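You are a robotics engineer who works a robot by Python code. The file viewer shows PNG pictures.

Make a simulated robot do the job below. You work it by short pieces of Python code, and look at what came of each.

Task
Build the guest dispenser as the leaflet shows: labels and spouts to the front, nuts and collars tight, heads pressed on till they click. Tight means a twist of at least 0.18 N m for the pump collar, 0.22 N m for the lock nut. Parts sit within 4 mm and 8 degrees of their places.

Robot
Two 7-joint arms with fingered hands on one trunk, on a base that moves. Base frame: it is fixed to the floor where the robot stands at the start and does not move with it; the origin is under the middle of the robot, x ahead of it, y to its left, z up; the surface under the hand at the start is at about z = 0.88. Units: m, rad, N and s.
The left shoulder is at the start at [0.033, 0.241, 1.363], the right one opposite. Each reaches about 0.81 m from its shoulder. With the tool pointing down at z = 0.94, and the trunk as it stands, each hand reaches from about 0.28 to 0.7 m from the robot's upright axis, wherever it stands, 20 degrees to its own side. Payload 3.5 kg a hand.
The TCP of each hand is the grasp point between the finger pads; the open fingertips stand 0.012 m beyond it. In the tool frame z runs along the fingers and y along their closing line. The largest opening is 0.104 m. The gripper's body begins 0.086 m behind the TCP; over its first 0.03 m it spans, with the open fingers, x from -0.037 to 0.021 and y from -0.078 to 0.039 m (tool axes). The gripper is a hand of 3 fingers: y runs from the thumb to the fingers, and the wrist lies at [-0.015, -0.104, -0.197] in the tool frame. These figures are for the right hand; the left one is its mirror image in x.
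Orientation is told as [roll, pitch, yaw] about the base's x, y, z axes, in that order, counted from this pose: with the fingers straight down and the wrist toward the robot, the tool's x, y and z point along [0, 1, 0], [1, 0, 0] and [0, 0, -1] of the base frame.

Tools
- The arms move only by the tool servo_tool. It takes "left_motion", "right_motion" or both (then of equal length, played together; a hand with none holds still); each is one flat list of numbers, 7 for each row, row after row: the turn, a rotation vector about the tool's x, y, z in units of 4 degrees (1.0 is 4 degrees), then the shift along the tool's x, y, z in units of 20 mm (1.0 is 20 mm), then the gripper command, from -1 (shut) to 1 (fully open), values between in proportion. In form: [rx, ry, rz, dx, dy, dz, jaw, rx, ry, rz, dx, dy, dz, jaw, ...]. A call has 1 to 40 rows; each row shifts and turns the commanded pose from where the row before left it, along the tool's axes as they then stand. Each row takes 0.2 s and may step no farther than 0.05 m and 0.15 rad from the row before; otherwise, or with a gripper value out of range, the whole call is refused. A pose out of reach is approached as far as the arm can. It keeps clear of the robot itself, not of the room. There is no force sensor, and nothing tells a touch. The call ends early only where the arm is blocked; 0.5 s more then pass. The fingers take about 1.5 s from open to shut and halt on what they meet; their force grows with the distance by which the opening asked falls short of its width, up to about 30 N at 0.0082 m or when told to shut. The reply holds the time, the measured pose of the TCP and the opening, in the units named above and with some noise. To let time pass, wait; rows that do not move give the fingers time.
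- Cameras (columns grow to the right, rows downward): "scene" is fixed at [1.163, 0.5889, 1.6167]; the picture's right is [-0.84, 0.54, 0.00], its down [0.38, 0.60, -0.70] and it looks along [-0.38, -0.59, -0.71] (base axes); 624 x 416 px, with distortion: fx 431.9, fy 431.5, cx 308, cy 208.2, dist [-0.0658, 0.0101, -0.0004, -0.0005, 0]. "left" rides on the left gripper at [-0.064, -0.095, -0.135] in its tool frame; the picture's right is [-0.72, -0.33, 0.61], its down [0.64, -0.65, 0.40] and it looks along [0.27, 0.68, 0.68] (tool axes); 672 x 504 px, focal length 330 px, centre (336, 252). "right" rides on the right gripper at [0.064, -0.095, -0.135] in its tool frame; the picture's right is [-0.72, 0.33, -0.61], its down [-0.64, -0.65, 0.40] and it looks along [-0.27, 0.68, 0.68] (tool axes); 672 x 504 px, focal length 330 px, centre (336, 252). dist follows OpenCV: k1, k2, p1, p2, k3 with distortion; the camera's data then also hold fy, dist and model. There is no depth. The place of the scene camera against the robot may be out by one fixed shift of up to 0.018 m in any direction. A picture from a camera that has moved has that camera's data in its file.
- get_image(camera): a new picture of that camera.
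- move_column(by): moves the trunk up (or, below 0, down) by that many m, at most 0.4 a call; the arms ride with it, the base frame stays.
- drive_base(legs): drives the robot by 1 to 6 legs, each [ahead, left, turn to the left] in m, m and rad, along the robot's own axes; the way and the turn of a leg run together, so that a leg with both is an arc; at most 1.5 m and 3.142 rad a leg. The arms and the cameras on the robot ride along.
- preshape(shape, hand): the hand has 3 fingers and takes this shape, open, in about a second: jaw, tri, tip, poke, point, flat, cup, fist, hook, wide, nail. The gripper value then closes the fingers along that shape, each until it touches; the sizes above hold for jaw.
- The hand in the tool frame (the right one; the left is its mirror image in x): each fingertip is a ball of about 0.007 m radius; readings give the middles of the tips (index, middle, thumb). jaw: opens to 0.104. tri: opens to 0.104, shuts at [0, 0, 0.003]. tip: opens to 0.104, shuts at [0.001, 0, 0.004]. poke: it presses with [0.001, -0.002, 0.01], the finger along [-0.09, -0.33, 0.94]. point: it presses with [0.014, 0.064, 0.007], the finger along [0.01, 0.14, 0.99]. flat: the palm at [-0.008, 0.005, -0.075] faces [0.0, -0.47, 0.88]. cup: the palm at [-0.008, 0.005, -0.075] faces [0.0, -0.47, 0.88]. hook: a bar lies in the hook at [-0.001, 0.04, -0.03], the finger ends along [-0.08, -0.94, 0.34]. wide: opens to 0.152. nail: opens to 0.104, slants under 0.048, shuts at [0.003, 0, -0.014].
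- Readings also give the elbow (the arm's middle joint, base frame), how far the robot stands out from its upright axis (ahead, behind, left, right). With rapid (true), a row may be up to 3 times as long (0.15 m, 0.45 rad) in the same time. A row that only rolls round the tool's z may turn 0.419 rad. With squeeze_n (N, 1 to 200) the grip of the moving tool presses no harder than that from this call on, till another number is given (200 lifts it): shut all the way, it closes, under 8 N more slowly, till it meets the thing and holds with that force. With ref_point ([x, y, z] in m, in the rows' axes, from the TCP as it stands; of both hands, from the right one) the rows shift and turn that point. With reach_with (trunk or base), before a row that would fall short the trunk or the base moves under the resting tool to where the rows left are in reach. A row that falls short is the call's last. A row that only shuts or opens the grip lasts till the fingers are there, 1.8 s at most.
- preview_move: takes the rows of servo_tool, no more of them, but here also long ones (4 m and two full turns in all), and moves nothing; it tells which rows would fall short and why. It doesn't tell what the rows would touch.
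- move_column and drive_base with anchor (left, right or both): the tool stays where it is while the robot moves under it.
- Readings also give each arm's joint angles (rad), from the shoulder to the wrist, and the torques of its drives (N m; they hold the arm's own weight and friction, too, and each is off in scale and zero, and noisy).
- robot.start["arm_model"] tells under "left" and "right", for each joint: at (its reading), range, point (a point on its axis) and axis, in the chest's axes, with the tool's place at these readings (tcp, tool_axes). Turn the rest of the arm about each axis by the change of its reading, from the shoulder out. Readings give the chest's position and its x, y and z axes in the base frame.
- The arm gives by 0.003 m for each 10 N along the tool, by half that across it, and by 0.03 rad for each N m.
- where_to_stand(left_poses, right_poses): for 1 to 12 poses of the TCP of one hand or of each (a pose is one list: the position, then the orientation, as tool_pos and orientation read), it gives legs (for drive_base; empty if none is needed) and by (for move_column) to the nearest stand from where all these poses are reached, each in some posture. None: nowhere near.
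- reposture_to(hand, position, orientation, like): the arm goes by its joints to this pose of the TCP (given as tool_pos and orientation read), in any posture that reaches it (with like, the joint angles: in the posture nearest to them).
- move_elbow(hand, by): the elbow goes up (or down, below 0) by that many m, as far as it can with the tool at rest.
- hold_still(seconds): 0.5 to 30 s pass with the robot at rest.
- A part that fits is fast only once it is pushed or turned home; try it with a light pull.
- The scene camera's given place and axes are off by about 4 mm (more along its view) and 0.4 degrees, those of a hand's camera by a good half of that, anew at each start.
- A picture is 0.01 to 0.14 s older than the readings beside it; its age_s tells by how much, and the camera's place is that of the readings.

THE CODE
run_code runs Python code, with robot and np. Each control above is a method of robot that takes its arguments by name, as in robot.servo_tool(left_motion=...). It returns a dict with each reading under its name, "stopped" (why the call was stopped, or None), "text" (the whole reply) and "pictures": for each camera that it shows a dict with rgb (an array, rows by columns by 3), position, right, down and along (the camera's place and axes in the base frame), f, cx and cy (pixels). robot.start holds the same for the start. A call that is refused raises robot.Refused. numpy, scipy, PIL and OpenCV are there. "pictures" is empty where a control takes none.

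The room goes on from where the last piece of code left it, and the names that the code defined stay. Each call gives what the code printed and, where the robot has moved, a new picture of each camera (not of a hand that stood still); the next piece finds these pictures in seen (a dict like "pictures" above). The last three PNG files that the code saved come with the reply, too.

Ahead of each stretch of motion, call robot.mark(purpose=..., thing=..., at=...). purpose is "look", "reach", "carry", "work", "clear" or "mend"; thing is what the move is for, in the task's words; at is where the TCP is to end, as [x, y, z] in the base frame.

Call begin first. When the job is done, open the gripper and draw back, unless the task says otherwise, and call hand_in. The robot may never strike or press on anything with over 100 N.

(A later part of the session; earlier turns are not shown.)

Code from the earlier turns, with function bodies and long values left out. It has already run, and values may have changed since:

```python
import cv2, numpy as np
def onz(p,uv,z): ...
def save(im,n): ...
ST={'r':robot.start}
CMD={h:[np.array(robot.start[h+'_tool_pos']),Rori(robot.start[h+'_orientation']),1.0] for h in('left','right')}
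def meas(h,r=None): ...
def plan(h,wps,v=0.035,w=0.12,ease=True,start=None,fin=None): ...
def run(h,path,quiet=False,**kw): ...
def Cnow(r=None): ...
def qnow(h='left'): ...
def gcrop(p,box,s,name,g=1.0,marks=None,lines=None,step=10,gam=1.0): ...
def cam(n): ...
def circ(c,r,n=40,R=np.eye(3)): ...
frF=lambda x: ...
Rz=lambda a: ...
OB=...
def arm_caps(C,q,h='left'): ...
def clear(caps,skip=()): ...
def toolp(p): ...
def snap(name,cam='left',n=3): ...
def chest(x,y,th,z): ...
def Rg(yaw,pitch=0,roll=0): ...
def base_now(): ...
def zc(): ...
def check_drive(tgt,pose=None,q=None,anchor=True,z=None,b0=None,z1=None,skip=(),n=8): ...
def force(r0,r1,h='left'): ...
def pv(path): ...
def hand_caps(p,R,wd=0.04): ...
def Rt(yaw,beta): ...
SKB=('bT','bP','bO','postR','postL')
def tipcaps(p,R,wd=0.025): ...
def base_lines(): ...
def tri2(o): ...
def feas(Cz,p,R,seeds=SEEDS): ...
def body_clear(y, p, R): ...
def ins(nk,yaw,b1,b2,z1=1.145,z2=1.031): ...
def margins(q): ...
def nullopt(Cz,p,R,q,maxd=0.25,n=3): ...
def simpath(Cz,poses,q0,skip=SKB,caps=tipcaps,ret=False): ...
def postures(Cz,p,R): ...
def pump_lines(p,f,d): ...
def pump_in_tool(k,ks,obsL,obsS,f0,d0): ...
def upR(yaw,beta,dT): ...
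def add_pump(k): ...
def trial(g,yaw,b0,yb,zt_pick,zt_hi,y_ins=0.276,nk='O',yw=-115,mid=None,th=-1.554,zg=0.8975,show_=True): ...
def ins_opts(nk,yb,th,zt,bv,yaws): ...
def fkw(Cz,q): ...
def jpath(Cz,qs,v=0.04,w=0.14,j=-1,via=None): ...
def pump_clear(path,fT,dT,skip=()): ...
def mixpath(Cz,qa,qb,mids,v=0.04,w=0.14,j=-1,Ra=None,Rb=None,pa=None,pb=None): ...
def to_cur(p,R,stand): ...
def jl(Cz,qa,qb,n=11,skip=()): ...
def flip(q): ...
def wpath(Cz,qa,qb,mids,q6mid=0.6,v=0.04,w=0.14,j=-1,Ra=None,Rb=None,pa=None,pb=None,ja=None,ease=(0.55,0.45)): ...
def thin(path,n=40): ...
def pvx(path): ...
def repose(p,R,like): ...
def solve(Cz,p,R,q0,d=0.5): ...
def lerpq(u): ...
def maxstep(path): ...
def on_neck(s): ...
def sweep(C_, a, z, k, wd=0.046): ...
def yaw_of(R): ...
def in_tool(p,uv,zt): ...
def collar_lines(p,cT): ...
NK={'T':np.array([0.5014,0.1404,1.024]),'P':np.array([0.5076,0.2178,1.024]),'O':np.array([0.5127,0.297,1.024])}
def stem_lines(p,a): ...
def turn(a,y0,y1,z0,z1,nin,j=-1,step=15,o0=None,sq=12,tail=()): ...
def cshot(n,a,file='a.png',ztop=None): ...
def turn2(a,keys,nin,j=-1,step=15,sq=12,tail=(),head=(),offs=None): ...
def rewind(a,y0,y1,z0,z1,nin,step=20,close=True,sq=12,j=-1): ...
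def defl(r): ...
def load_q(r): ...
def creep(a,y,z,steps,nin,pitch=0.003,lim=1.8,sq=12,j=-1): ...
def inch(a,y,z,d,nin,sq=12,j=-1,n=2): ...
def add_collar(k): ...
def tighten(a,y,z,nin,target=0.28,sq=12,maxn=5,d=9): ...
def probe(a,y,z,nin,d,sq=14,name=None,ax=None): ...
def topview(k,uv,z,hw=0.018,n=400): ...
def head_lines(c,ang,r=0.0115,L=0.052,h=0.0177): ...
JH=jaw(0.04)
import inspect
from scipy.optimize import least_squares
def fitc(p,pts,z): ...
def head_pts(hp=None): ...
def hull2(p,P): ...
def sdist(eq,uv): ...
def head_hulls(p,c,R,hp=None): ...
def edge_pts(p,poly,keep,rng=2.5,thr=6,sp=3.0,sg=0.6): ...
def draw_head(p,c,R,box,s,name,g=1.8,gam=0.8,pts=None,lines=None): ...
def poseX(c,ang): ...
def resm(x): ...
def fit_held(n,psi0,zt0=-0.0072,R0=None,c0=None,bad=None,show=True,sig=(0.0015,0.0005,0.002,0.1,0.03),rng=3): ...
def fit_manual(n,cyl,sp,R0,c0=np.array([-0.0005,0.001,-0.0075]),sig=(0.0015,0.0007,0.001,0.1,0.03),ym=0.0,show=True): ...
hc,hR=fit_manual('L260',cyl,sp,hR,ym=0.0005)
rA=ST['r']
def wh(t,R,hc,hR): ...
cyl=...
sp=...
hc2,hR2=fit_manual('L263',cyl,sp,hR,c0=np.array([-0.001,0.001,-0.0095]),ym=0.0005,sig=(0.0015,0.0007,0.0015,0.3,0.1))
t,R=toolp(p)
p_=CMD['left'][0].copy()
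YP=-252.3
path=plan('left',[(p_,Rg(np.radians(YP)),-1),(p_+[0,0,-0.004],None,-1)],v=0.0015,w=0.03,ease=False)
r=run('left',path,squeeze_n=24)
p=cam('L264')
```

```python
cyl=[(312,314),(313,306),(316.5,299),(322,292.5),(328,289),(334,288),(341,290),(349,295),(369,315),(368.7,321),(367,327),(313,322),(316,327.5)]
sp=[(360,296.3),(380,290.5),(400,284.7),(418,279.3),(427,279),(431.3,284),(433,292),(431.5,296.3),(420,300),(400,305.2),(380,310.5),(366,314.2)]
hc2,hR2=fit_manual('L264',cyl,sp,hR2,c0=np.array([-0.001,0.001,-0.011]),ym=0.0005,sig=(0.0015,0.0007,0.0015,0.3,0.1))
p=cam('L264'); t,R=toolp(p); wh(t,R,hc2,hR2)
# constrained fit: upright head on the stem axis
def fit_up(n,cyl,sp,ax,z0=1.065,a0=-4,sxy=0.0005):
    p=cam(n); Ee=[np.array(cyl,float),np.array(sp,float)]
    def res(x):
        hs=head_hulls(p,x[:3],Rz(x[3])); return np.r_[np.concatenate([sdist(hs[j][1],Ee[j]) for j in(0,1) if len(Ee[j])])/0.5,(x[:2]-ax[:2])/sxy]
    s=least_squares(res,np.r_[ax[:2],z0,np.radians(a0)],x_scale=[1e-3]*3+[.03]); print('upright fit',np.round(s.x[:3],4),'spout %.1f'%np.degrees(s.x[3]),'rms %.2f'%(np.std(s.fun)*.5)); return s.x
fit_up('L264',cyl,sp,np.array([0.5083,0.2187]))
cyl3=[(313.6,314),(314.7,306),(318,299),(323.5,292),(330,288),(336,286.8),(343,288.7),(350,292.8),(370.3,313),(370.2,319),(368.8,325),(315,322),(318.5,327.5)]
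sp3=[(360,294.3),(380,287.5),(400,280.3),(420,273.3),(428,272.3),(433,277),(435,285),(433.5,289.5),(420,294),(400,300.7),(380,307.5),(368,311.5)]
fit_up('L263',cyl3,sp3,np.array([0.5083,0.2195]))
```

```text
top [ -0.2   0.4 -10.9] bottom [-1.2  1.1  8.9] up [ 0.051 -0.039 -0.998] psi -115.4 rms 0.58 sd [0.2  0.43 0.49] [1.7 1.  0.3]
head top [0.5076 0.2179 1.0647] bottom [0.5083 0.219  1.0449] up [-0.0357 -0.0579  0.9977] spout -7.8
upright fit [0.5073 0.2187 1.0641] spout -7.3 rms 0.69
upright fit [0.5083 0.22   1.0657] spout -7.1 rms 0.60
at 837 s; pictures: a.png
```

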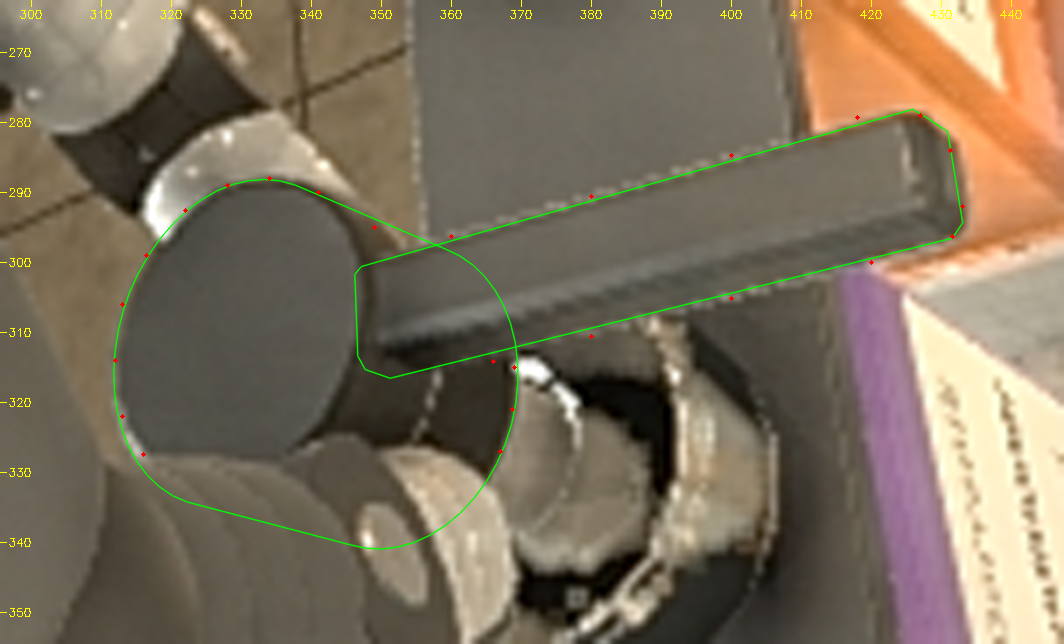

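```python
p_=CMD['left'][0].copy()
r=run('left',plan('left',[(p_+[0,0,-0.0035],None,-1)],v=0.002,ease=False)); print(force(rA,r), r['left_fingertips'])
snap('L265'); p=cam('L265'); print(toolp(p)[0])
t,R=toolp(p)
draw_head(p,np.array([0.5073,0.2187,1.0641]),Rz(np.radians(-7.3)),(305,255,445,380),8,'b.png',g=1.6,gam=0.9,lines=[circ(np.r_[0.5082,0.2186,1.029],.0173)]);
```

```text
t 837.9 stop: None | left [0.5074 0.2179 1.0525] [-0.002 -0.007  1.88 ] w 0.0198 | err mm [-1.4 -2.   7.5] mrad [7. 0. 0.]
   q [-0.349, 1.353, -1.248, 2.122, -2.306, 0.89, 1.07] tau [-0.33, 5.57, 0.47, -0.91, -0.88, -0.52, -0.04] el [0.6926, 0.1421, 1.4714] chest [0.1697, 0.0594, 1.5606]
[-0.4 -2.2 19.9] [[-0.0007, 0.0141, 0.0025], [0.0091, -0.0023, -0.0581], [0.0006, -0.015, 0.0015]]
[0.5069 0.2175 1.0526]
at 838 s; pictures: scene, b.png
```

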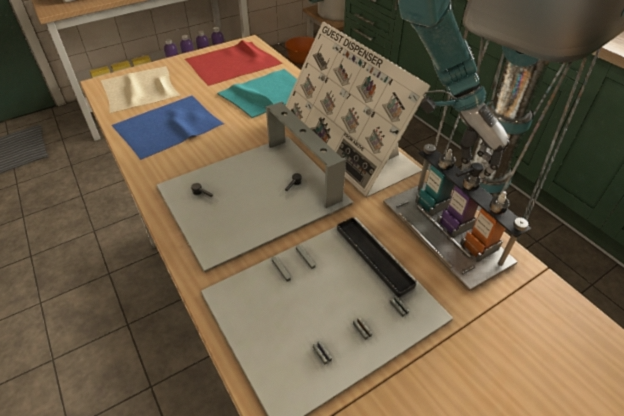

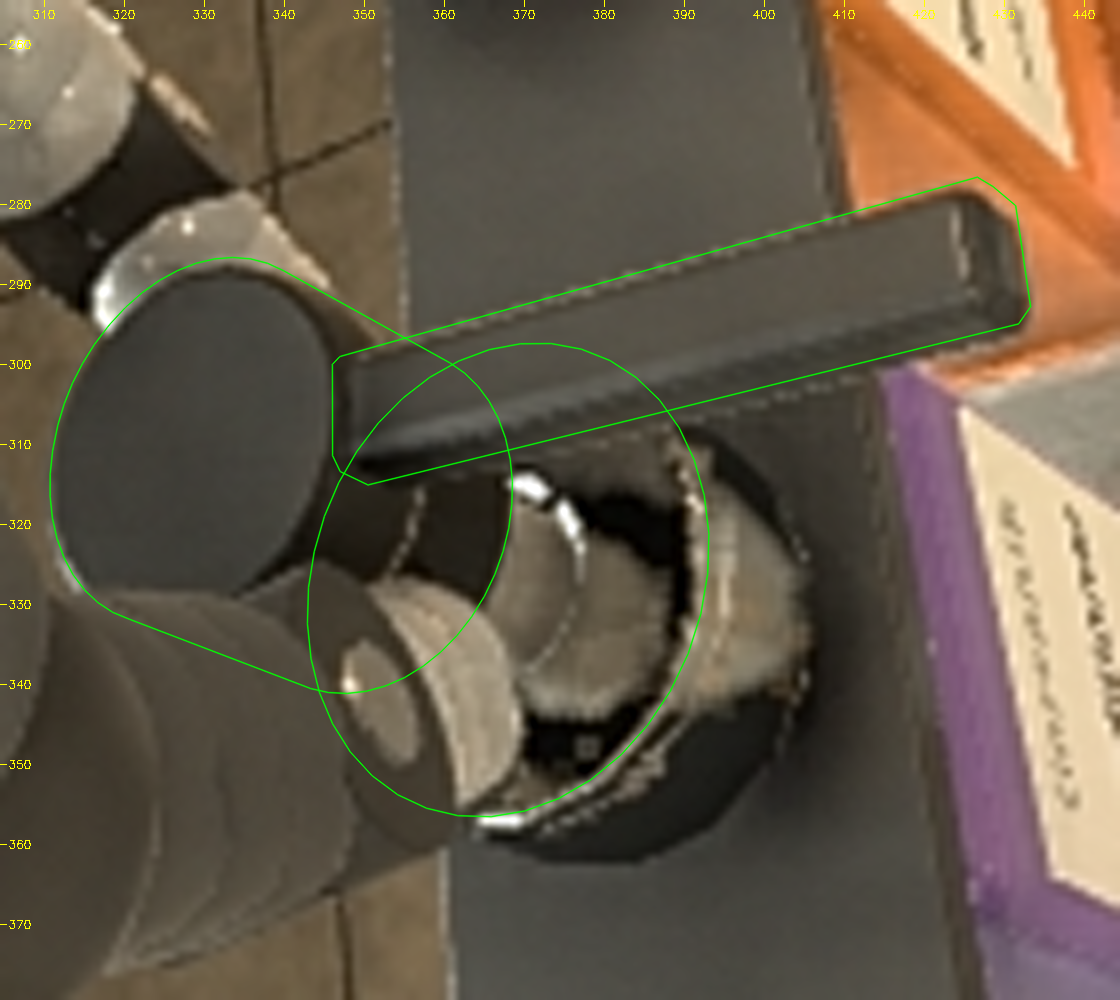

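```python
p_=CMD['left'][0].copy()
robot.mark(purpose='work',thing='head',at=[0.5075,0.218,1.056])
r=run('left',plan('left',[(p_+[0,0,0.0125],None,-1)],v=0.004,ease=False)); print(force(rA,r), r['left_fingertips'])
snap('L266'); p=cam('L266'); print(toolp(p)[0])
draw_head(p,np.array([0.5073,0.2187,1.0641]),Rz(np.radians(-7.3)),(305,255,445,380),8,'b.png',g=1.6,gam=0.9,lines=[circ(np.r_[0.5082,0.2186,1.029],.0173)]);
```

```text
t 839.0 stop: None | left [0.5082 0.2176 1.0569] [-0.001 -0.004  1.878] w 0.0193 | err mm [-0.6 -2.3 -0.6] mrad [ 4.  0. -2.]
   q [-0.353, 1.367, -1.246, 2.14, -2.313, 0.888, 1.08] tau [-2.37, 8.62, -0.95, 3.24, 0.7, 0.81, 0.17] el [0.6947, 0.14, 1.4756] chest [0.1707, 0.0623, 1.5597]
[-1.1  0.5 -5.7] [[0.0005, 0.0151, 0.0028], [0.0091, -0.0023, -0.0581], [0.0001, -0.0153, 0.0021]]
[0.5085 0.2177 1.0565]
at 839 s; pictures: scene, left, b.png
```

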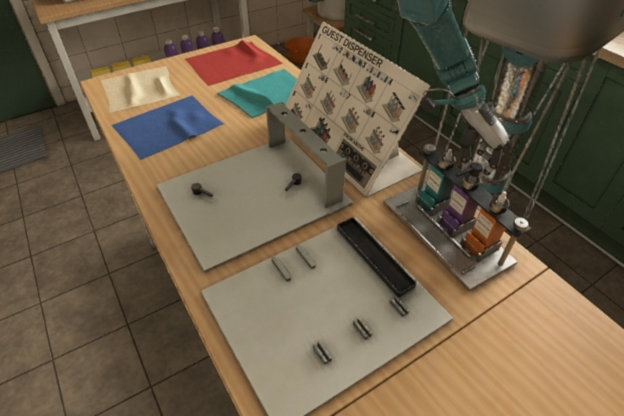

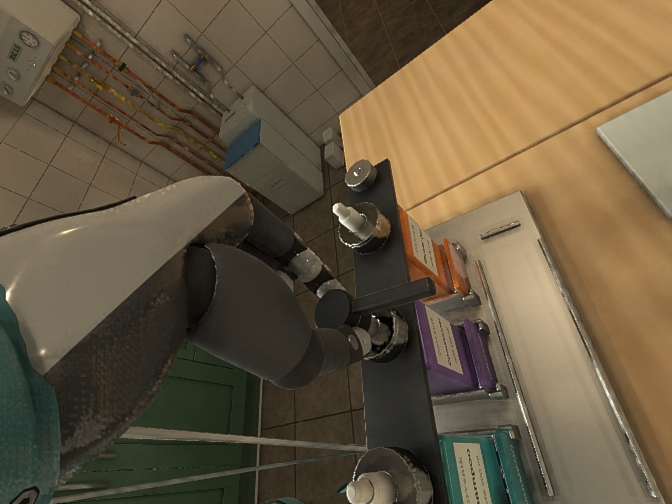

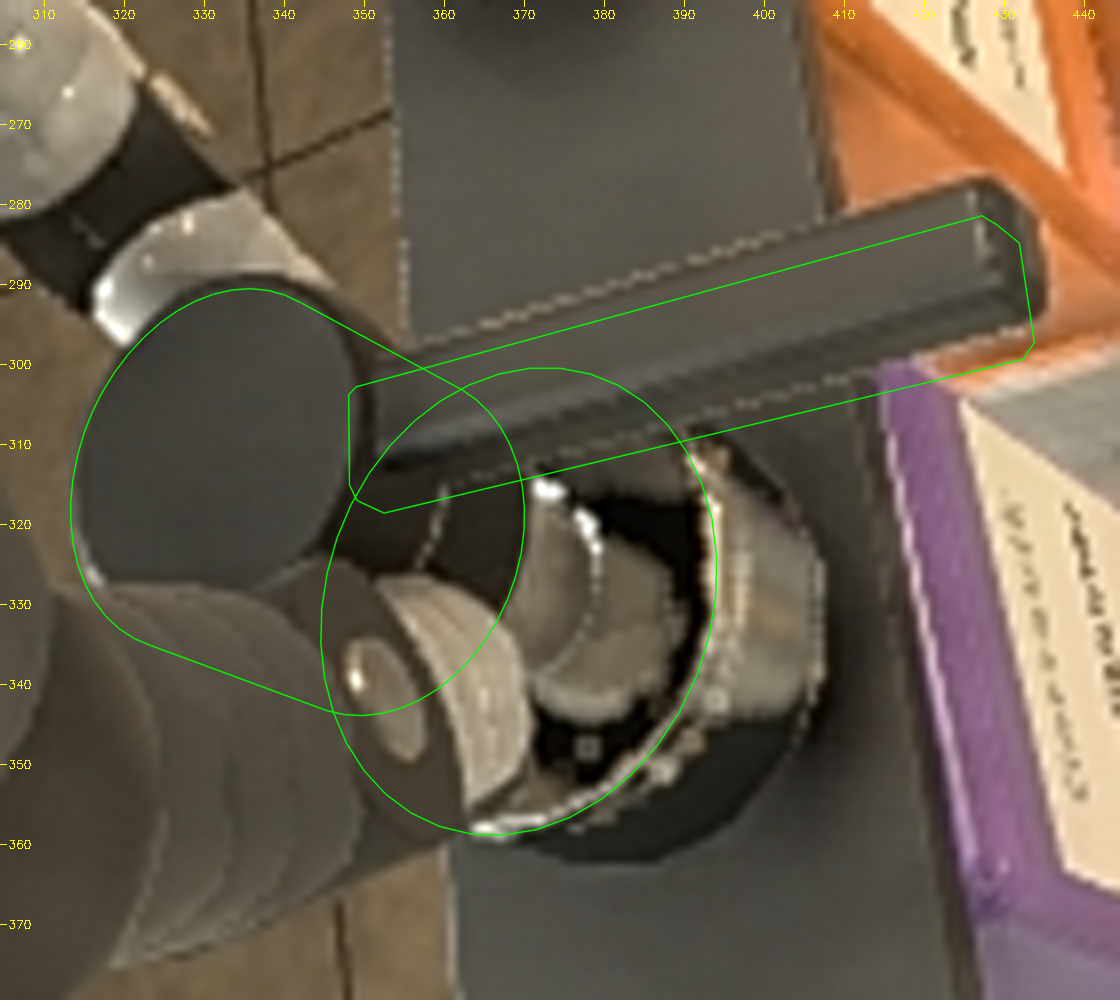

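```python
p_=CMD['left'][0].copy()
r=run('left',plan('left',[(p_+[0,0,0.0025],None,-1)],v=0.002,ease=False)); print(force(rA,r), r['left_fingertips'])
snap('L267'); p=cam('L267'); print(toolp(p)[0])
draw_head(p,np.array([0.5073,0.2187,1.0641]),Rz(np.radians(-7.3)),(305,255,445,380),8,'b.png',g=1.6,gam=0.9,lines=[circ(np.r_[0.5082,0.2186,1.029],.0173)]);
```

```text
t 839.5 stop: None | left [0.5081 0.2173 1.057 ] [-0.001 -0.004  1.878] w 0.0192 | err mm [-0.7 -2.6 -3. ] mrad [ 4.  0. -2.]
   q [-0.354, 1.37, -1.246, 2.147, -2.316, 0.888, 1.084] tau [-2.76, 9.43, -1.47, 3.73, 1.03, 1.08, 0.23] el [0.696, 0.1438, 1.4754] chest [0.1709, 0.0623, 1.5599]
[-1.5  0.4 -9.8] [[0.0005, 0.0151, 0.0028], [0.0091, -0.0023, -0.0581], [0.0001, -0.0153, 0.0021]]
[0.5085 0.2179 1.0577]
at 840 s; pictures: scene, b.png
```

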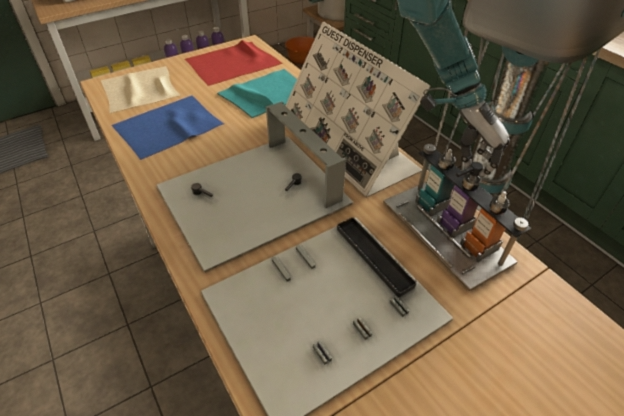

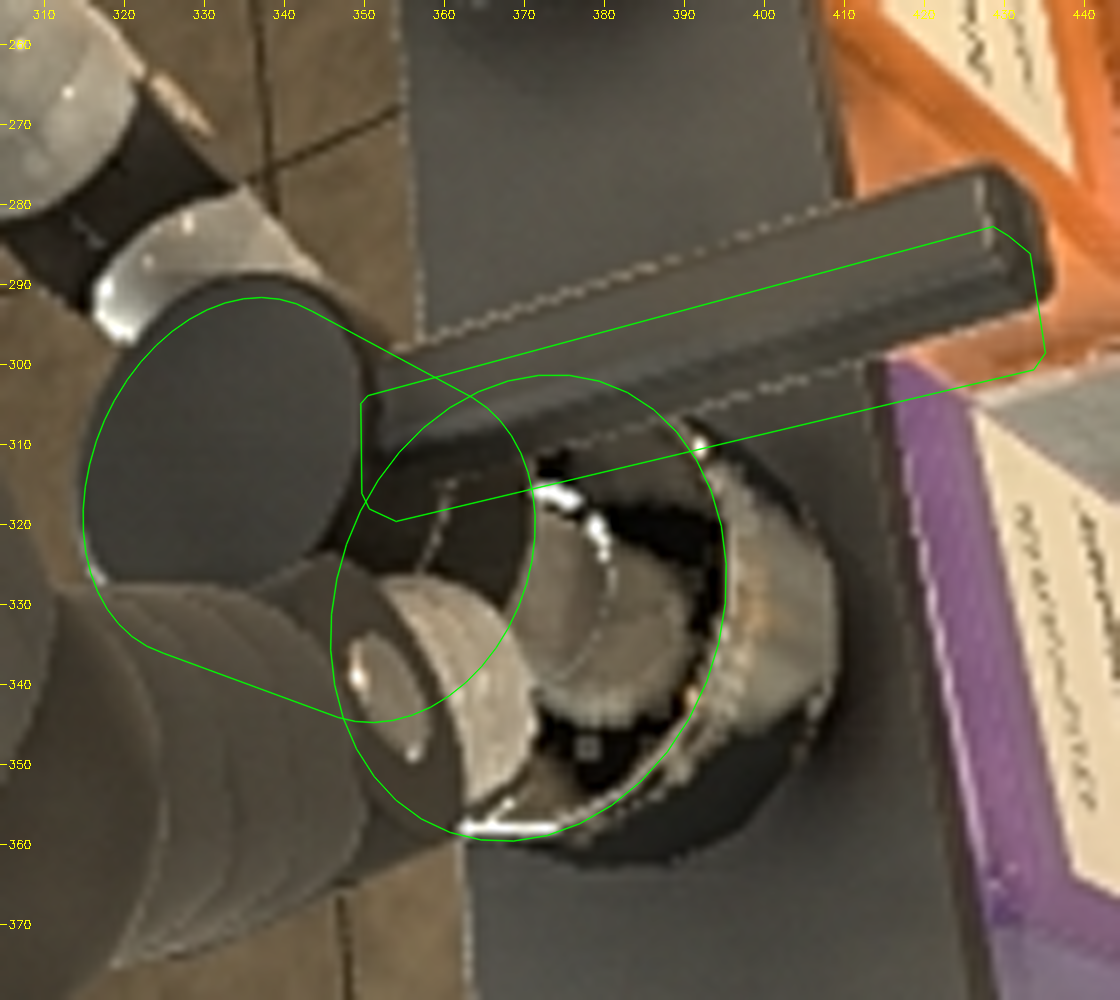

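```python
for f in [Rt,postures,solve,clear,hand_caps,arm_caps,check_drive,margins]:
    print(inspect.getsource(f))
for k in('beam','beam2','legL','leaflet','pP','cP'): print(k,OB[k])
```

```text
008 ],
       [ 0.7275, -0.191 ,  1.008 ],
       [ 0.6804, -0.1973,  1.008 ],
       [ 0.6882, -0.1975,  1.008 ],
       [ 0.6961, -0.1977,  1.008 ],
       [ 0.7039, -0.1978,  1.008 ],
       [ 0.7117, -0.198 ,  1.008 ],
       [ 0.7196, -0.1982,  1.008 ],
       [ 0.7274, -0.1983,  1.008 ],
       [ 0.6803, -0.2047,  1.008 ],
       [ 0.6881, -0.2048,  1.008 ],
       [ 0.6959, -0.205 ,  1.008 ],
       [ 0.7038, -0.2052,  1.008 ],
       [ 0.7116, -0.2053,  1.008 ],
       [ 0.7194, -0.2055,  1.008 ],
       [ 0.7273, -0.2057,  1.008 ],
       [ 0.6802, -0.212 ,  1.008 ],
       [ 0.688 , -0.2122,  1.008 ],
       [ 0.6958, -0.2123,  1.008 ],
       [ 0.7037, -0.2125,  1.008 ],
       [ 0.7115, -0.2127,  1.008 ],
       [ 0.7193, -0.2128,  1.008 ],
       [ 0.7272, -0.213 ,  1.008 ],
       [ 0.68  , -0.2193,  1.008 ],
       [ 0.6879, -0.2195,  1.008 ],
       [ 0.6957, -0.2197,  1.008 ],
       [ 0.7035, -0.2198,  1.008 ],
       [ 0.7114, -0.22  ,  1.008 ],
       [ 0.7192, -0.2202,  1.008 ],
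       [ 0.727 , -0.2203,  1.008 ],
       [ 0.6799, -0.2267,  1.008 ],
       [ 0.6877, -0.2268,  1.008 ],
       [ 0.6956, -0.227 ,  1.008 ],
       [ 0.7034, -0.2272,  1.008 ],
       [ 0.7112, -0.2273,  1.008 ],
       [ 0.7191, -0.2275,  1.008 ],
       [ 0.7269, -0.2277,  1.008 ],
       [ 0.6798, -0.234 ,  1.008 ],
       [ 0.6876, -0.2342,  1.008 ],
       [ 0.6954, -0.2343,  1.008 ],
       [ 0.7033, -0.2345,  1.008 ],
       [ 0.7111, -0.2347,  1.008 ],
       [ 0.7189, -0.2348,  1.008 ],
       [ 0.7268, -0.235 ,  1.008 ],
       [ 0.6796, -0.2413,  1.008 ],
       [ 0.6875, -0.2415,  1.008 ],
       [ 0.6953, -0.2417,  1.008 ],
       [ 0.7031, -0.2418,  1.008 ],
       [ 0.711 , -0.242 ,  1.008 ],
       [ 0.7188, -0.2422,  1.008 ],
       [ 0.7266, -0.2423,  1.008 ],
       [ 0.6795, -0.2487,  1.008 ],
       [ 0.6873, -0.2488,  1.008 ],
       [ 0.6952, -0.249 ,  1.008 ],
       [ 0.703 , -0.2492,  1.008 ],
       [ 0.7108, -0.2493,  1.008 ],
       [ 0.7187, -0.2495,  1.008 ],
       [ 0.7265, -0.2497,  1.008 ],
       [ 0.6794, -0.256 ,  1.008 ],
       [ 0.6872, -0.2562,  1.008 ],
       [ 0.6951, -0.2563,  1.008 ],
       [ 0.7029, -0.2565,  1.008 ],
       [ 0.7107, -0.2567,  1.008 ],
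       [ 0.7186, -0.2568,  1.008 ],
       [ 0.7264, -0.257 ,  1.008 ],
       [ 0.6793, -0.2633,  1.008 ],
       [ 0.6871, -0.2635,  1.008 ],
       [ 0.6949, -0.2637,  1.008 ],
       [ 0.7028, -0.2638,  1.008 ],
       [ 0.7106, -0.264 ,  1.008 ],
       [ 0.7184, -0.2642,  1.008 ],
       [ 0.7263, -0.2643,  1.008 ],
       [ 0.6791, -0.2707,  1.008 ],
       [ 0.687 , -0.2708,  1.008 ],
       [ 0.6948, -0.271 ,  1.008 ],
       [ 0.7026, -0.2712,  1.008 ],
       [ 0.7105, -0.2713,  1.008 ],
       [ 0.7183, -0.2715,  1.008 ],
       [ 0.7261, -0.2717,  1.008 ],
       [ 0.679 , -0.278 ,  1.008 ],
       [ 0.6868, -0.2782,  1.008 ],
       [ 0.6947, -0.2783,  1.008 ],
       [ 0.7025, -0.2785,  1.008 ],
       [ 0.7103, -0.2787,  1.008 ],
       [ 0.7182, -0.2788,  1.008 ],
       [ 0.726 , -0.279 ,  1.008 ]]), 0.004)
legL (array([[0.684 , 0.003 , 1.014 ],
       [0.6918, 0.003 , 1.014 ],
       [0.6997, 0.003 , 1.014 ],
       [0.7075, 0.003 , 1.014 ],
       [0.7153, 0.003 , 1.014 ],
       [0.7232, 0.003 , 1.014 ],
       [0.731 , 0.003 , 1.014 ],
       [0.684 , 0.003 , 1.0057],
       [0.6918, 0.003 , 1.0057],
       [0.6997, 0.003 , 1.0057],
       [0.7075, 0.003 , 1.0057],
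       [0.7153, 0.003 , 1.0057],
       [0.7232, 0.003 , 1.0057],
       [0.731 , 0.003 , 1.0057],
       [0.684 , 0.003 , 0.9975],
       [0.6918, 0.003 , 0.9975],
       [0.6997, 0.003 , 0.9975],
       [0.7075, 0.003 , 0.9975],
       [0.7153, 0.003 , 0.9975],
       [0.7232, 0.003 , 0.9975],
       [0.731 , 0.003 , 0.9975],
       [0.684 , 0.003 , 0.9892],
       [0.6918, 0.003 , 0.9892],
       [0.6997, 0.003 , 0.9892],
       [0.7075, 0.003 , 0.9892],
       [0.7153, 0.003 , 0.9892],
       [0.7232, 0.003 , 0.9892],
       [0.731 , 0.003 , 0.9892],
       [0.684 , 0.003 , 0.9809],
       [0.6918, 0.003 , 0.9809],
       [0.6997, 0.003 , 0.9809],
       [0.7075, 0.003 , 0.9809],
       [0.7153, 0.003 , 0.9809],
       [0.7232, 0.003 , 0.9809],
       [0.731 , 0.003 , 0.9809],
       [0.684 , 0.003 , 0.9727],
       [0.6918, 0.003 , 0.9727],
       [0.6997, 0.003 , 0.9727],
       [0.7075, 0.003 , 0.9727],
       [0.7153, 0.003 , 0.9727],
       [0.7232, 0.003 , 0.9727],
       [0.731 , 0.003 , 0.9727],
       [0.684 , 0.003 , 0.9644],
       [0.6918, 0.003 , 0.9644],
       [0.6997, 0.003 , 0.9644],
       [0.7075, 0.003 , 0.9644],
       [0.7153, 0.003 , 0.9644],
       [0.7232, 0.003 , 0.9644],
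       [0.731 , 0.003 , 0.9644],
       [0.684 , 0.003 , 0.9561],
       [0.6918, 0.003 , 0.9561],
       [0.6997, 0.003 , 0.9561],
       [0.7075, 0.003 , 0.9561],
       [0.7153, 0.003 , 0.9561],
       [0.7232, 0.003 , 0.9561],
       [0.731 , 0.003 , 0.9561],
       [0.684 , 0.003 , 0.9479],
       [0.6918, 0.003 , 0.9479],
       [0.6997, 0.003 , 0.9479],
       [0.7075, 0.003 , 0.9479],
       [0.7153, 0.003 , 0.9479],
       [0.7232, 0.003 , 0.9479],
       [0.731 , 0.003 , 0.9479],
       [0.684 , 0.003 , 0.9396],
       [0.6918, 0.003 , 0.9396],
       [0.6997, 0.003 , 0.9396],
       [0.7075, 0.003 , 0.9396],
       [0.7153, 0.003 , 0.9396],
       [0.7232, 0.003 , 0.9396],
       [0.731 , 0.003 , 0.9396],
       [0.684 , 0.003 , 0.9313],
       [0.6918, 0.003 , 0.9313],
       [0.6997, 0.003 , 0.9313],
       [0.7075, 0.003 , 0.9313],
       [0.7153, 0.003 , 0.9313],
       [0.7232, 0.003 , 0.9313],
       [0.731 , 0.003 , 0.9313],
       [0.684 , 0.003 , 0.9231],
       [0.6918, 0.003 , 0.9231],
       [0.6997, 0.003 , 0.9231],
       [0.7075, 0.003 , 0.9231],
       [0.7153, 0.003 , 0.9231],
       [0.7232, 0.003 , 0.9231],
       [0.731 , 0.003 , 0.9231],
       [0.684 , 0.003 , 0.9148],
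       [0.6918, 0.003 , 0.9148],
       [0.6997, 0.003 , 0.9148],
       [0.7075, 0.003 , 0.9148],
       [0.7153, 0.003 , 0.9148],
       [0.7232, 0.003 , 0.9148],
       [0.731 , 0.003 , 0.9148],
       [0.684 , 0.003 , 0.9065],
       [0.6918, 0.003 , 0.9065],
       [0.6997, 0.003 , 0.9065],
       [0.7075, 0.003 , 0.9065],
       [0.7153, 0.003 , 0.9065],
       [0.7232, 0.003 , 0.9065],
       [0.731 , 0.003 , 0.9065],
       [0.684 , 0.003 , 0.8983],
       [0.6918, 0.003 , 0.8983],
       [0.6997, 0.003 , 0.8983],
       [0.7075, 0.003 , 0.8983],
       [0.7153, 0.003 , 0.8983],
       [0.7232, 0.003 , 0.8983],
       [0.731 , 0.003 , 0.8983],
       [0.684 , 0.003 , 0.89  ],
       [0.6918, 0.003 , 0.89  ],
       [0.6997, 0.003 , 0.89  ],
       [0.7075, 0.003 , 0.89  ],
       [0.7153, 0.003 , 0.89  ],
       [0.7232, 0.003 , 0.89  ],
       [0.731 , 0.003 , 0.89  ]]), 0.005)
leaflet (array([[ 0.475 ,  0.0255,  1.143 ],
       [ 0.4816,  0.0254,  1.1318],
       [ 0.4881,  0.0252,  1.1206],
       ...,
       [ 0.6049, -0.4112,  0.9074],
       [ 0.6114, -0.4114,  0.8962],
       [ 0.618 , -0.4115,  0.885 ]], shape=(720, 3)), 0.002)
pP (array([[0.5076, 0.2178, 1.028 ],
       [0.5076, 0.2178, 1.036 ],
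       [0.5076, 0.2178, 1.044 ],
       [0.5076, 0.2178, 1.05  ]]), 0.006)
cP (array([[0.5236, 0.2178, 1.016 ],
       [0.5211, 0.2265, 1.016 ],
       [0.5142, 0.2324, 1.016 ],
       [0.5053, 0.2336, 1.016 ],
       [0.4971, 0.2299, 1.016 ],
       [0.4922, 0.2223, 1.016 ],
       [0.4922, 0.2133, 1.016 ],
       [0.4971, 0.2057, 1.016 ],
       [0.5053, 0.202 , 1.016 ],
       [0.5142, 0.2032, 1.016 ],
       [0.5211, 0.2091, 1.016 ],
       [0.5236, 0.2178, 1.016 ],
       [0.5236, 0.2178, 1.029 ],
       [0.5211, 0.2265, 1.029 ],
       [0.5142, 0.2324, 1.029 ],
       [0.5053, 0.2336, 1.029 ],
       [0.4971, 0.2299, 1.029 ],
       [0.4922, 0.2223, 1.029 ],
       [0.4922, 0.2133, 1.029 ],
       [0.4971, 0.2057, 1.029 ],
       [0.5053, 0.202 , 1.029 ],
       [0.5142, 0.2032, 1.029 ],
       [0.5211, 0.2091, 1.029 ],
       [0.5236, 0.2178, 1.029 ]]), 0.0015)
at 840 s; pictures: none, as the robot has not moved
```

```python
H1=np.array([0.7404,-0.1095,0.9075]); A1=28.5
OB['hP']=(np.array([[0.508,0.2187,1.055]]+[[0.508+d*np.cos(-.1),0.2187+d*np.sin(-.1),1.056] for d in(0.02,0.03,0.04,0.047)]),0.010)
def grasp(c,R,zp=0.003): return np.array(c)-R@np.array([0.0003,0,zp])
b=base_now(); res_=[]
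q_now=qnow()
for yaw in(-300,-285,-270,-255,-240,-225,-210):
  for be in(10,20,30):
    R=Rt(yaw,be); pk=grasp(H1-[0,0,0.0085],R)
    cl=clear(tipcaps(pk,R,0.037))[0]
    if cl[0]<0.006: print(yaw,be,'hand',cl); continue
    best=None
    for z in(1.28,1.36,1.44,1.52):
        Cz=chest(*b,z)
        for q in postures(Cz,pk,R):
            m=margins(q).min(); c2=clear(arm_caps(Cz,q))[0]
            if c2[0]>0.01 and (best is None or m>best[0]): best=(round(m,2),z,np.round(q,2),c2)
    print(yaw,be,cl,best)
```

```text
-300 10 hand (-0.028, 'body', 'beam')
-300 20 hand (-0.024, 'body', 'beam')
-300 30 hand (-0.009, 'body', 'beam')
-285 10 hand (-0.026, 'body', 'beam')
-285 20 hand (-0.01, 'body', 'beam')
-285 30 (0.009, 'body', 'beam') (np.float64(0.52), 1.28, array([ 1.38,  0.2 ,  1.98,  1.15,  0.9 ,  1.49, -1.82]), (0.015, 'wrist', 'beam'))
-270 10 hand (-0.015, 'body', 'beam')
-270 20 hand (0.004, 'body', 'beam')
-270 30 (0.024, 'body', 'beam') (np.float64(0.41), 1.28, array([ 1.42,  0.34,  2.08,  1.05,  0.88,  1.6 , -1.61]), (0.034, 'wrist', 'beam'))
-255 10 hand (-0.009, 'palm2', 'beam2')
-255 20 hand (0.003, 'palm2', 'beam2')
-255 30 (0.018, 'palm2', 'beam2') (np.float64(0.34), 1.28, array([ 1.45,  0.46,  2.18,  1.  ,  0.88,  1.67, -1.41]), (0.048, 'upper', 'leaflet'))
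-240 10 hand (-0.01, 'palm2', 'beam2')
-240 20 hand (-0.002, 'palm2', 'beam2')
-240 30 (0.011, 'palm2', 'beam2') (np.float64(0.33), 1.36, array([ 0.95,  1.03, -1.9 ,  0.5 , -0.69,  1.67, -0.6 ]), (0.059, 'wrist', 'beam'))
-225 10 hand (-0.01, 'palm2', 'beam2')
-225 20 hand (-0.005, 'palm2', 'beam2')
-225 30 hand (0.004, 'palm2', 'beam2')
-210 10 hand (-0.011, 'palm2', 'beam2')
-210 20 hand (-0.007, 'palm2', 'beam2')
-210 30 hand (-0.001, 'palm2', 'beam2')
at 840 s; pictures: none, as the robot has not moved
```

```python
p_now,R_now=meas('left'); b=base_now()
SKH=SKB+('pP','cP','nP','hP')
for yaw,be in((-270,28),(-255,28),(-245,30)):
  R=Rt(yaw,be); pk=grasp(H1-[0,0,0.0085],R); yp=-4-(A1-yaw); Rp=Rt(yp,be); pl=grasp([0.5128,0.297,1.0565],Rp)
  for Z in(1.30,1.35,1.40):
    up=1.56-Z; hov=pk+[0.02,0,0.05]
    Cz=chest(*b,1.56)
    pth=plan('left',[(p_now+[0,0,0.04],R_now,JH),((0.65,0.1,1.16),Rt((yaw-252)/2,be/2),JH),(hov+[0,0,up],R,JH)],start=(p_now,R_now,JH))
    o=simpath(Cz,pth,q_now,SKH); 
    if isinstance(o[0],str): print(yaw,be,Z,'go',o); continue
    q=o[-1]; zs=np.linspace(1.56,Z,8); o2=simpath([chest(*b,z) for z in zs],[(hov+[0,0,z-Z],R,JH) for z in zs],q,SKH)
    if isinstance(o2[0],str): print(yaw,be,Z,'col',o2); continue
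    o3=simpath(chest(*b,Z),plan('left',[(pk,R,JH)],v=0.01,start=(hov,R,JH)),o2[-1],SKH)
    print(yaw,be,Z,'\n  go',o,'\n  col',o2,'\n  down',o3)
  Cz=chest(*b,1.56); print('  place yaw',yp,[(np.round(q,2),round(margins(q).min(),2),clear(arm_caps(Cz,q))[0]) for q in postures(Cz,pl,Rp)],clear(tipcaps(pl,Rp,0.037),('pO','cO','nO','bO'))[0])
```

```text
-270 28 1.3 
  go ((0.06, 4, 2), 'step 0.53', (0.049, 'idx2', 'pO', 0), array([ 1.23,  1.18, -1.74,  0.88, -1.3 ,  1.91, -0.66])) 
  col ((0.16, 6, 0), 'step 0.22', (0.028, 'idx2', 'beam2', 6), array([ 1.58,  1.25, -2.2 ,  1.05, -1.14,  1.78, -0.65])) 
  down ((0.24, 6, 0), 'step 0.04', (0.02, 'body', 'beam', 6), array([ 1.33,  1.21, -2.02,  1.03, -1.15,  1.68, -0.62]))
-270 28 1.35 
  go ((0.06, 4, 2), 'step 0.30', (0.049, 'idx2', 'pO', 0), array([ 1.19,  1.04, -1.95,  0.68, -1.14,  1.78, -0.78])) 
  col ((0.27, 6, 0), 'step 0.03', (0.027, 'idx2', 'beam', 5), array([ 1.3 ,  1.14, -2.06,  0.85, -1.11,  1.71, -0.73])) 
  down ((0.31, 6, 0), 'step 0.04', (0.02, 'body', 'beam', 6), array([ 1.11,  1.05, -1.94,  0.77, -1.11,  1.63, -0.73]))
-270 28 1.4 go ('fail 14/15', array([ 0.96,  0.79, -1.8 ,  0.2 , -1.19,  1.79, -1.  ]))
  place yaw -302.5 [(array([-1.  , -0.2 ,  0.62,  2.06, -0.13, -1.69,  1.63]), np.float64(0.15), (0.091, 'wrist', 'hP')), (array([ 0.36,  1.29, -2.21,  2.06,  0.71, -0.89, -2.78]), np.float64(0.22), (0.091, 'wrist', 'hP')), (array([-0.16,  1.34, -1.61,  2.06, -2.43,  0.99,  0.22]), np.float64(0.34), (0.091, 'wrist', 'hP'))] (0.026, 'th', 'hP')
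-255 28 1.3 
  go ((0.07, 4, 2), 'step 0.45', (0.049, 'idx2', 'pO', 0), array([ 1.11,  1.21, -1.56,  0.81, -1.22,  1.92, -0.5 ])) 
  col ((0.13, 6, 0), 'step 0.25', (0.019, 'idx2', 'beam2', 6), array([ 1.53,  1.29, -2.16,  0.98, -1.  ,  1.77, -0.52])) 
  down ((0.24, 6, 0), 'step 0.06', (0.014, 'palm2', 'beam2', 5), array([ 1.28,  1.24, -1.98,  0.97, -0.99,  1.67, -0.51]))
-255 28 1.35 
  go ((0.06, 4, 2), 'step 0.30', (0.049, 'idx2', 'pO', 0), array([ 1.16,  1.04, -2.01,  0.57, -0.93,  1.78, -0.68])) 
  col ((0.24, 6, 0), 'step 0.03', (0.018, 'idx2', 'beam', 5), array([ 1.26,  1.15, -2.06,  0.76, -0.93,  1.72, -0.63])) 
  down ((0.3, 6, 0), 'step 0.04', (0.014, 'palm2', 'beam2', 5), array([ 1.06,  1.07, -1.91,  0.69, -0.94,  1.65, -0.63]))
-255 28 1.4 go ('fail 14/15', array([ 0.97,  0.9 , -1.88,  0.32, -0.93,  1.76, -0.78]))
  place yaw -287.5 [(array([-0.93, -0.17,  0.74,  2.  ,  0.03, -1.82,  1.74]), np.float64(0.19), (0.091, 'wrist', 'hP')), (array([ 0.42,  1.35, -2.27,  2.  ,  0.91, -0.65, -2.83]), np.float64(0.18), (0.091, 'wrist', 'hP')), (array([-0.2 ,  1.4 , -1.57,  2.  , -2.21,  0.76,  0.19]), np.float64(0.4), (0.091, 'wrist', 'hP')), (array([-1.12,  0.1 ,  0.49,  2.  , -2.83,  1.76, -1.05]), np.float64(0.03), (0.091, 'wrist', 'hP'))] (0.026, 'th', 'hP')
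-245 30 1.3 
  go ((0.07, 4, 2), 'step 0.31', (0.049, 'idx2', 'pO', 0), array([ 1.02,  1.22, -1.46,  0.74, -1.13,  1.93, -0.43])) 
  col ((0.12, 6, 0), 'step 0.25', (0.014, 'idx2', 'beam2', 6), array([ 1.48,  1.31, -2.14,  0.91, -0.87,  1.77, -0.47])) 
  down ((0.24, 6, 0), 'step 0.06', (0.013, 'palm2', 'beam2', 4), array([ 1.21,  1.26, -1.94,  0.91, -0.87,  1.67, -0.47]))
-245 30 1.35 
  go ((0.07, 4, 2), 'step 0.31', (0.049, 'idx2', 'pO', 0), array([ 1.09,  1.03, -1.97,  0.45, -0.79,  1.83, -0.65])) 
  col ((0.2, 6, 0), 'step 0.04', (0.013, 'idx2', 'beam', 5), array([ 1.21,  1.16, -2.06,  0.68, -0.77,  1.73, -0.59])) 
  down ((0.28, 6, 0), 'step 0.04', (0.013, 'palm2', 'beam2', 4), array([ 1.01,  1.07, -1.91,  0.6 , -0.78,  1.67, -0.61]))
-245 30 1.4 go ('fail 13/15', array([ 0.87,  0.9 , -1.64,  0.2 , -1.  ,  1.84, -0.74]))
  place yaw -277.5 [(array([-0.66, -0.28,  1.07,  1.92, -0.14, -1.92,  1.5 ]), np.float64(0.09), (0.089, 'wrist', 'hP')), (array([-0.46, -0.36,  1.29,  1.92,  2.79,  1.86, -1.87]), np.float64(0.04), (0.089, 'wrist', 'hP')), (array([-1.05,  0.06,  0.62,  1.92, -2.75,  1.84, -1.07]), np.float64(0.1), (0.089, 'wrist', 'hP')), (array([-0.19,  1.43, -1.6 ,  1.92, -1.94,  0.6 ,  0.02]), np.float64(0.48), (0.089, 'wrist', 'hP'))] (0.027, 'th', 'hP')
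at 840 s; pictures: none, as the robot has not moved
```

```python
Y1,B1=-265,28; ZH=1.35
R1=Rt(Y1,B1); pk1=grasp(H1-[0,0,0.0085],R1); hov=pk1+[0.02,0,0.05]
pc,Rc_,_=CMD['left']; p0=pc+[0,0.001,-0.003]
path=[(p0,Rc_,-1),(p0,Rc_,JH)]+plan('left',[(p0+[0.002,0,0.028],Rc_,JH),(p0+[0.06,-0.01,0.055],Rt(-255,6),JH),((0.68,0.05,1.165),Rt(-260,18),JH),(hov+[0,0,zc()-ZH],R1,JH)],v=0.038,start=(p0,Rc_,JH))
print(pv(path),maxstep(path),len(path),simpath(Cnow(),path,qnow(),SKH))
robot.mark(purpose='clear',thing='head',at=[float(x) for x in p0+[0,0,0.03]])
```

```text
every row is in reach (np.float64(0.041072989767614664), np.float64(0.06456199281633306)) 16 ((0.15, 4, 3), 'step 0.34', (0.035, 'idx2', 'pO', 1), array([ 1.13,  1.08, -1.84,  0.68, -1.15,  1.79, -0.73]))
at 840 s; pictures: scene
```

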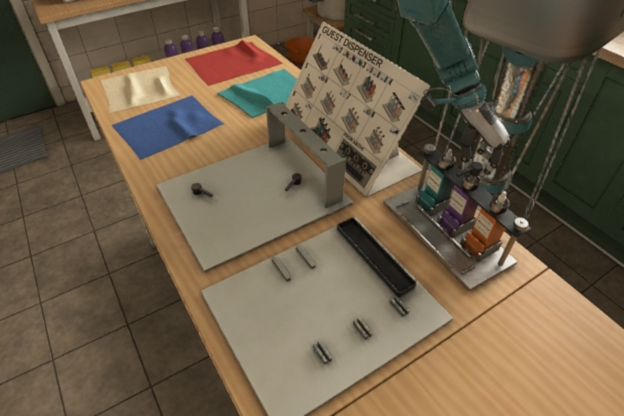

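```python
robot.mark(purpose='clear',thing='head',at=[float(x) for x in p0+[0,0,0.03]])
r=run('left',path[:2],squeeze_n=15)
snap('L268'); p=cam('L268')
draw_head(p,np.array([0.5078,0.2187,1.0648]),Rz(np.radians(-4)),(305,255,445,380),8,'b.png',g=1.6,gam=0.9,lines=[circ(np.r_[0.5082,0.2186,1.029],.0173)]);
```

```text
t 841.2 stop: None | left [0.5068 0.219  1.0581] [ 0.    -0.002  1.879] w 0.0426 | err mm [-2.  -1.9  1.1] mrad [ 2.  1. -1.]
   q [-0.358, 1.368, -1.248, 2.147, -2.321, 0.887, 1.089] tau [-1.54, 7.72, -0.74, 2.49, 0.44, 0.46, 0.08] el [0.6921, 0.1428, 1.4722] chest [0.1705, 0.0621, 1.5599]
at 841 s; pictures: scene, left, b.png
```

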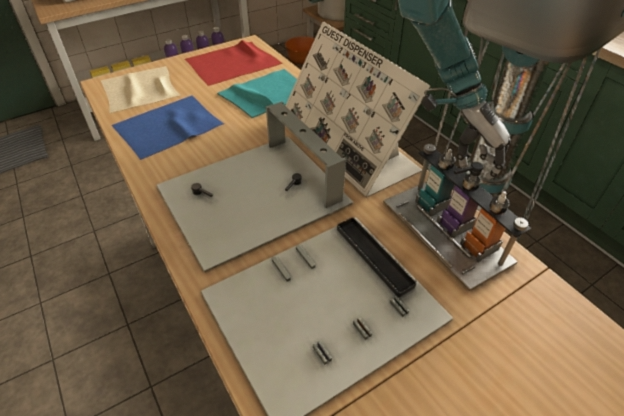

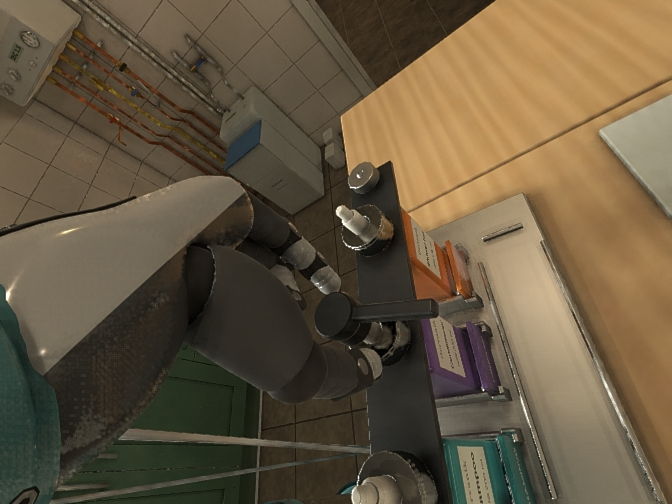

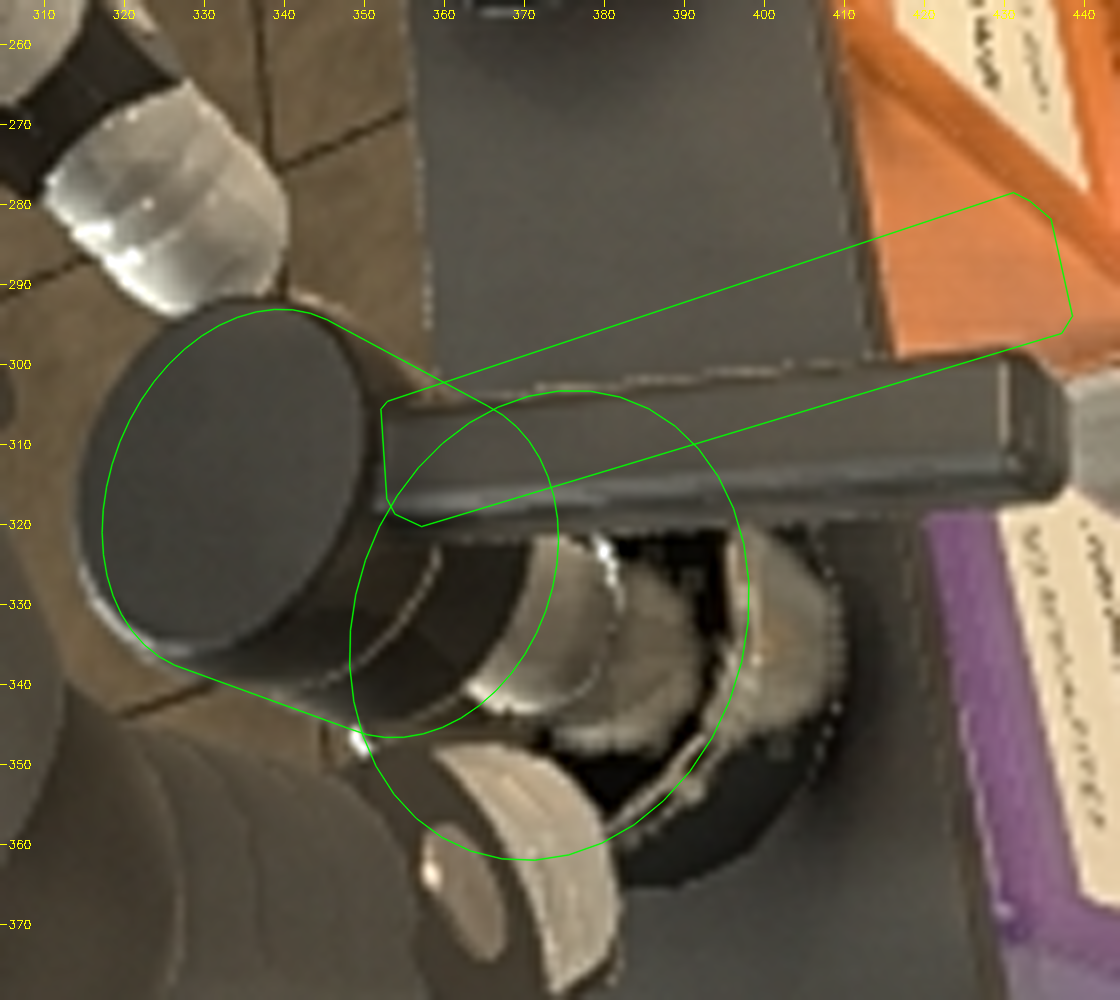

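```python
cyl=[(314.3,317),(315.5,308),(319.5,300),(325.5,294.3),(332,291.7),(339,291.7),(346,294),(352,298),(370.8,323),(369.5,330),(366,337),(360,342.5),(353,344.5),(340,341.3),(330,338),(322,335),(317,329)]
sp=[(362,303.7),(380,302.3),(400,300.5),(425,298.5),(432,299),(437,305),(438,313),(436,317),(420,319),(400,320.3),(380,321.3),(366,322)]
p=cam('L268'); t,R=toolp(p)
x=fit_up('L268',cyl,sp,np.array([0.5080,0.2187]),a0=-15,sxy=0.001)
hc2,hR2=fit_manual('L268',cyl,sp,R.T@Rz(np.radians(-15)),c0=R.T@(x[:3]-t),ym=0.0,sig=(0.003,0.002,0.0015,0.3,0.1)); wh(t,R,hc2,hR2)
col=[(396.5,322),(397,330),(395.5,339),(391,347.5),(385,354),(380.5,358)]
P=np.array([onz(p,uv,1.029)[:2] for uv in col]); s_=least_squares(lambda x:(np.linalg.norm(P-x,axis=1)-0.0173)*1e3,NK['P'][:2]); print('collar',s_.x,s_.fun)
e=np.array([onz(p,uv,1.0077) for uv in [(356,256),(358,295)]]); print(e)
gcrop(p,(330,150,520,504),3,'c.png',g=1.5,lines=[np.array([frF([0.02,y,0.119]) for y in(-.15,.15)]),np.array([frF([-0.02,y,0.119]) for y in(-.15,.15)])]);
```

```text
upright fit [0.5081 0.2189 1.0679] spout -15.8 rms 0.52
top [-0.5 -0.8 -9.6] bottom [-0.7 -0.7 10.2] up [ 0.007 -0.003 -1.   ] psi -123.6 rms 0.50 sd [0.22 0.37 0.52] [0.8 0.8 0.3]
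head top [0.5082 0.2188 1.068 ] bottom [0.5083 0.219  1.0482] up [-0.005  -0.0073  1.    ] spout -15.8
collar [0.5077 0.2195] [-0.026   0.0005  0.149  -0.079  -0.2221  0.1886]
[[0.4927 0.2906 1.0077]
 [0.4895 0.2578 1.0077]]
at 841 s; pictures: a.png, c.png
```

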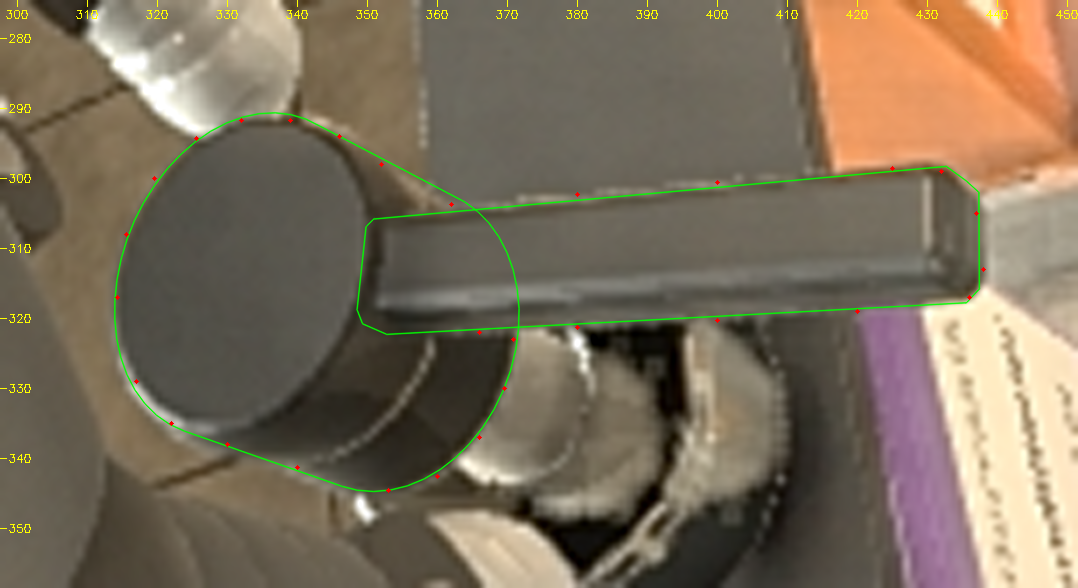

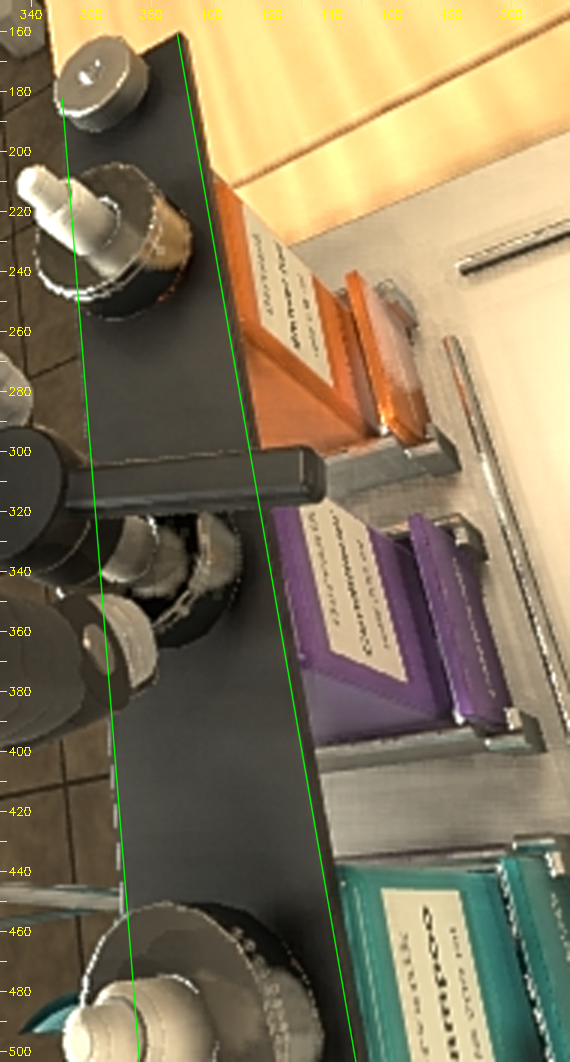

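```python
print(ST['r']['left_fingertips'])
ims=[]
for n in('L263','L265','L267','L268'):
    ims.append(gcrop(cam(n),(345,300,415,365),8,None,g=1.7,gam=0.85,step=5))
save(np.vstack([np.hstack(ims[:2]),np.hstack(ims[2:])]),'a.png')
snap('S110','scene',8); s=cam('S110')
ln=lambda z:[circ(np.r_[0.5078,0.219,z],.012),circ(np.r_[0.5078,0.219,z-.0198],.012)]
save(np.hstack([gcrop(s,(452,150,492,195),14,None,g=1.6,gam=.8,step=5),gcrop(s,(452,150,492,195),14,None,g=1.6,gam=.8,step=5,lines=ln(1.068)+[(circ(np.r_[0.5078,0.219,1.029],.0173),(255,0,0))])]),'b.png')
```

```text
[[0.0013, 0.0272, 0.0028], [0.0089, -0.003, -0.0477], [-0.0002, -0.028, 0.0031]]
at 841 s; pictures: a.png, b.png
```

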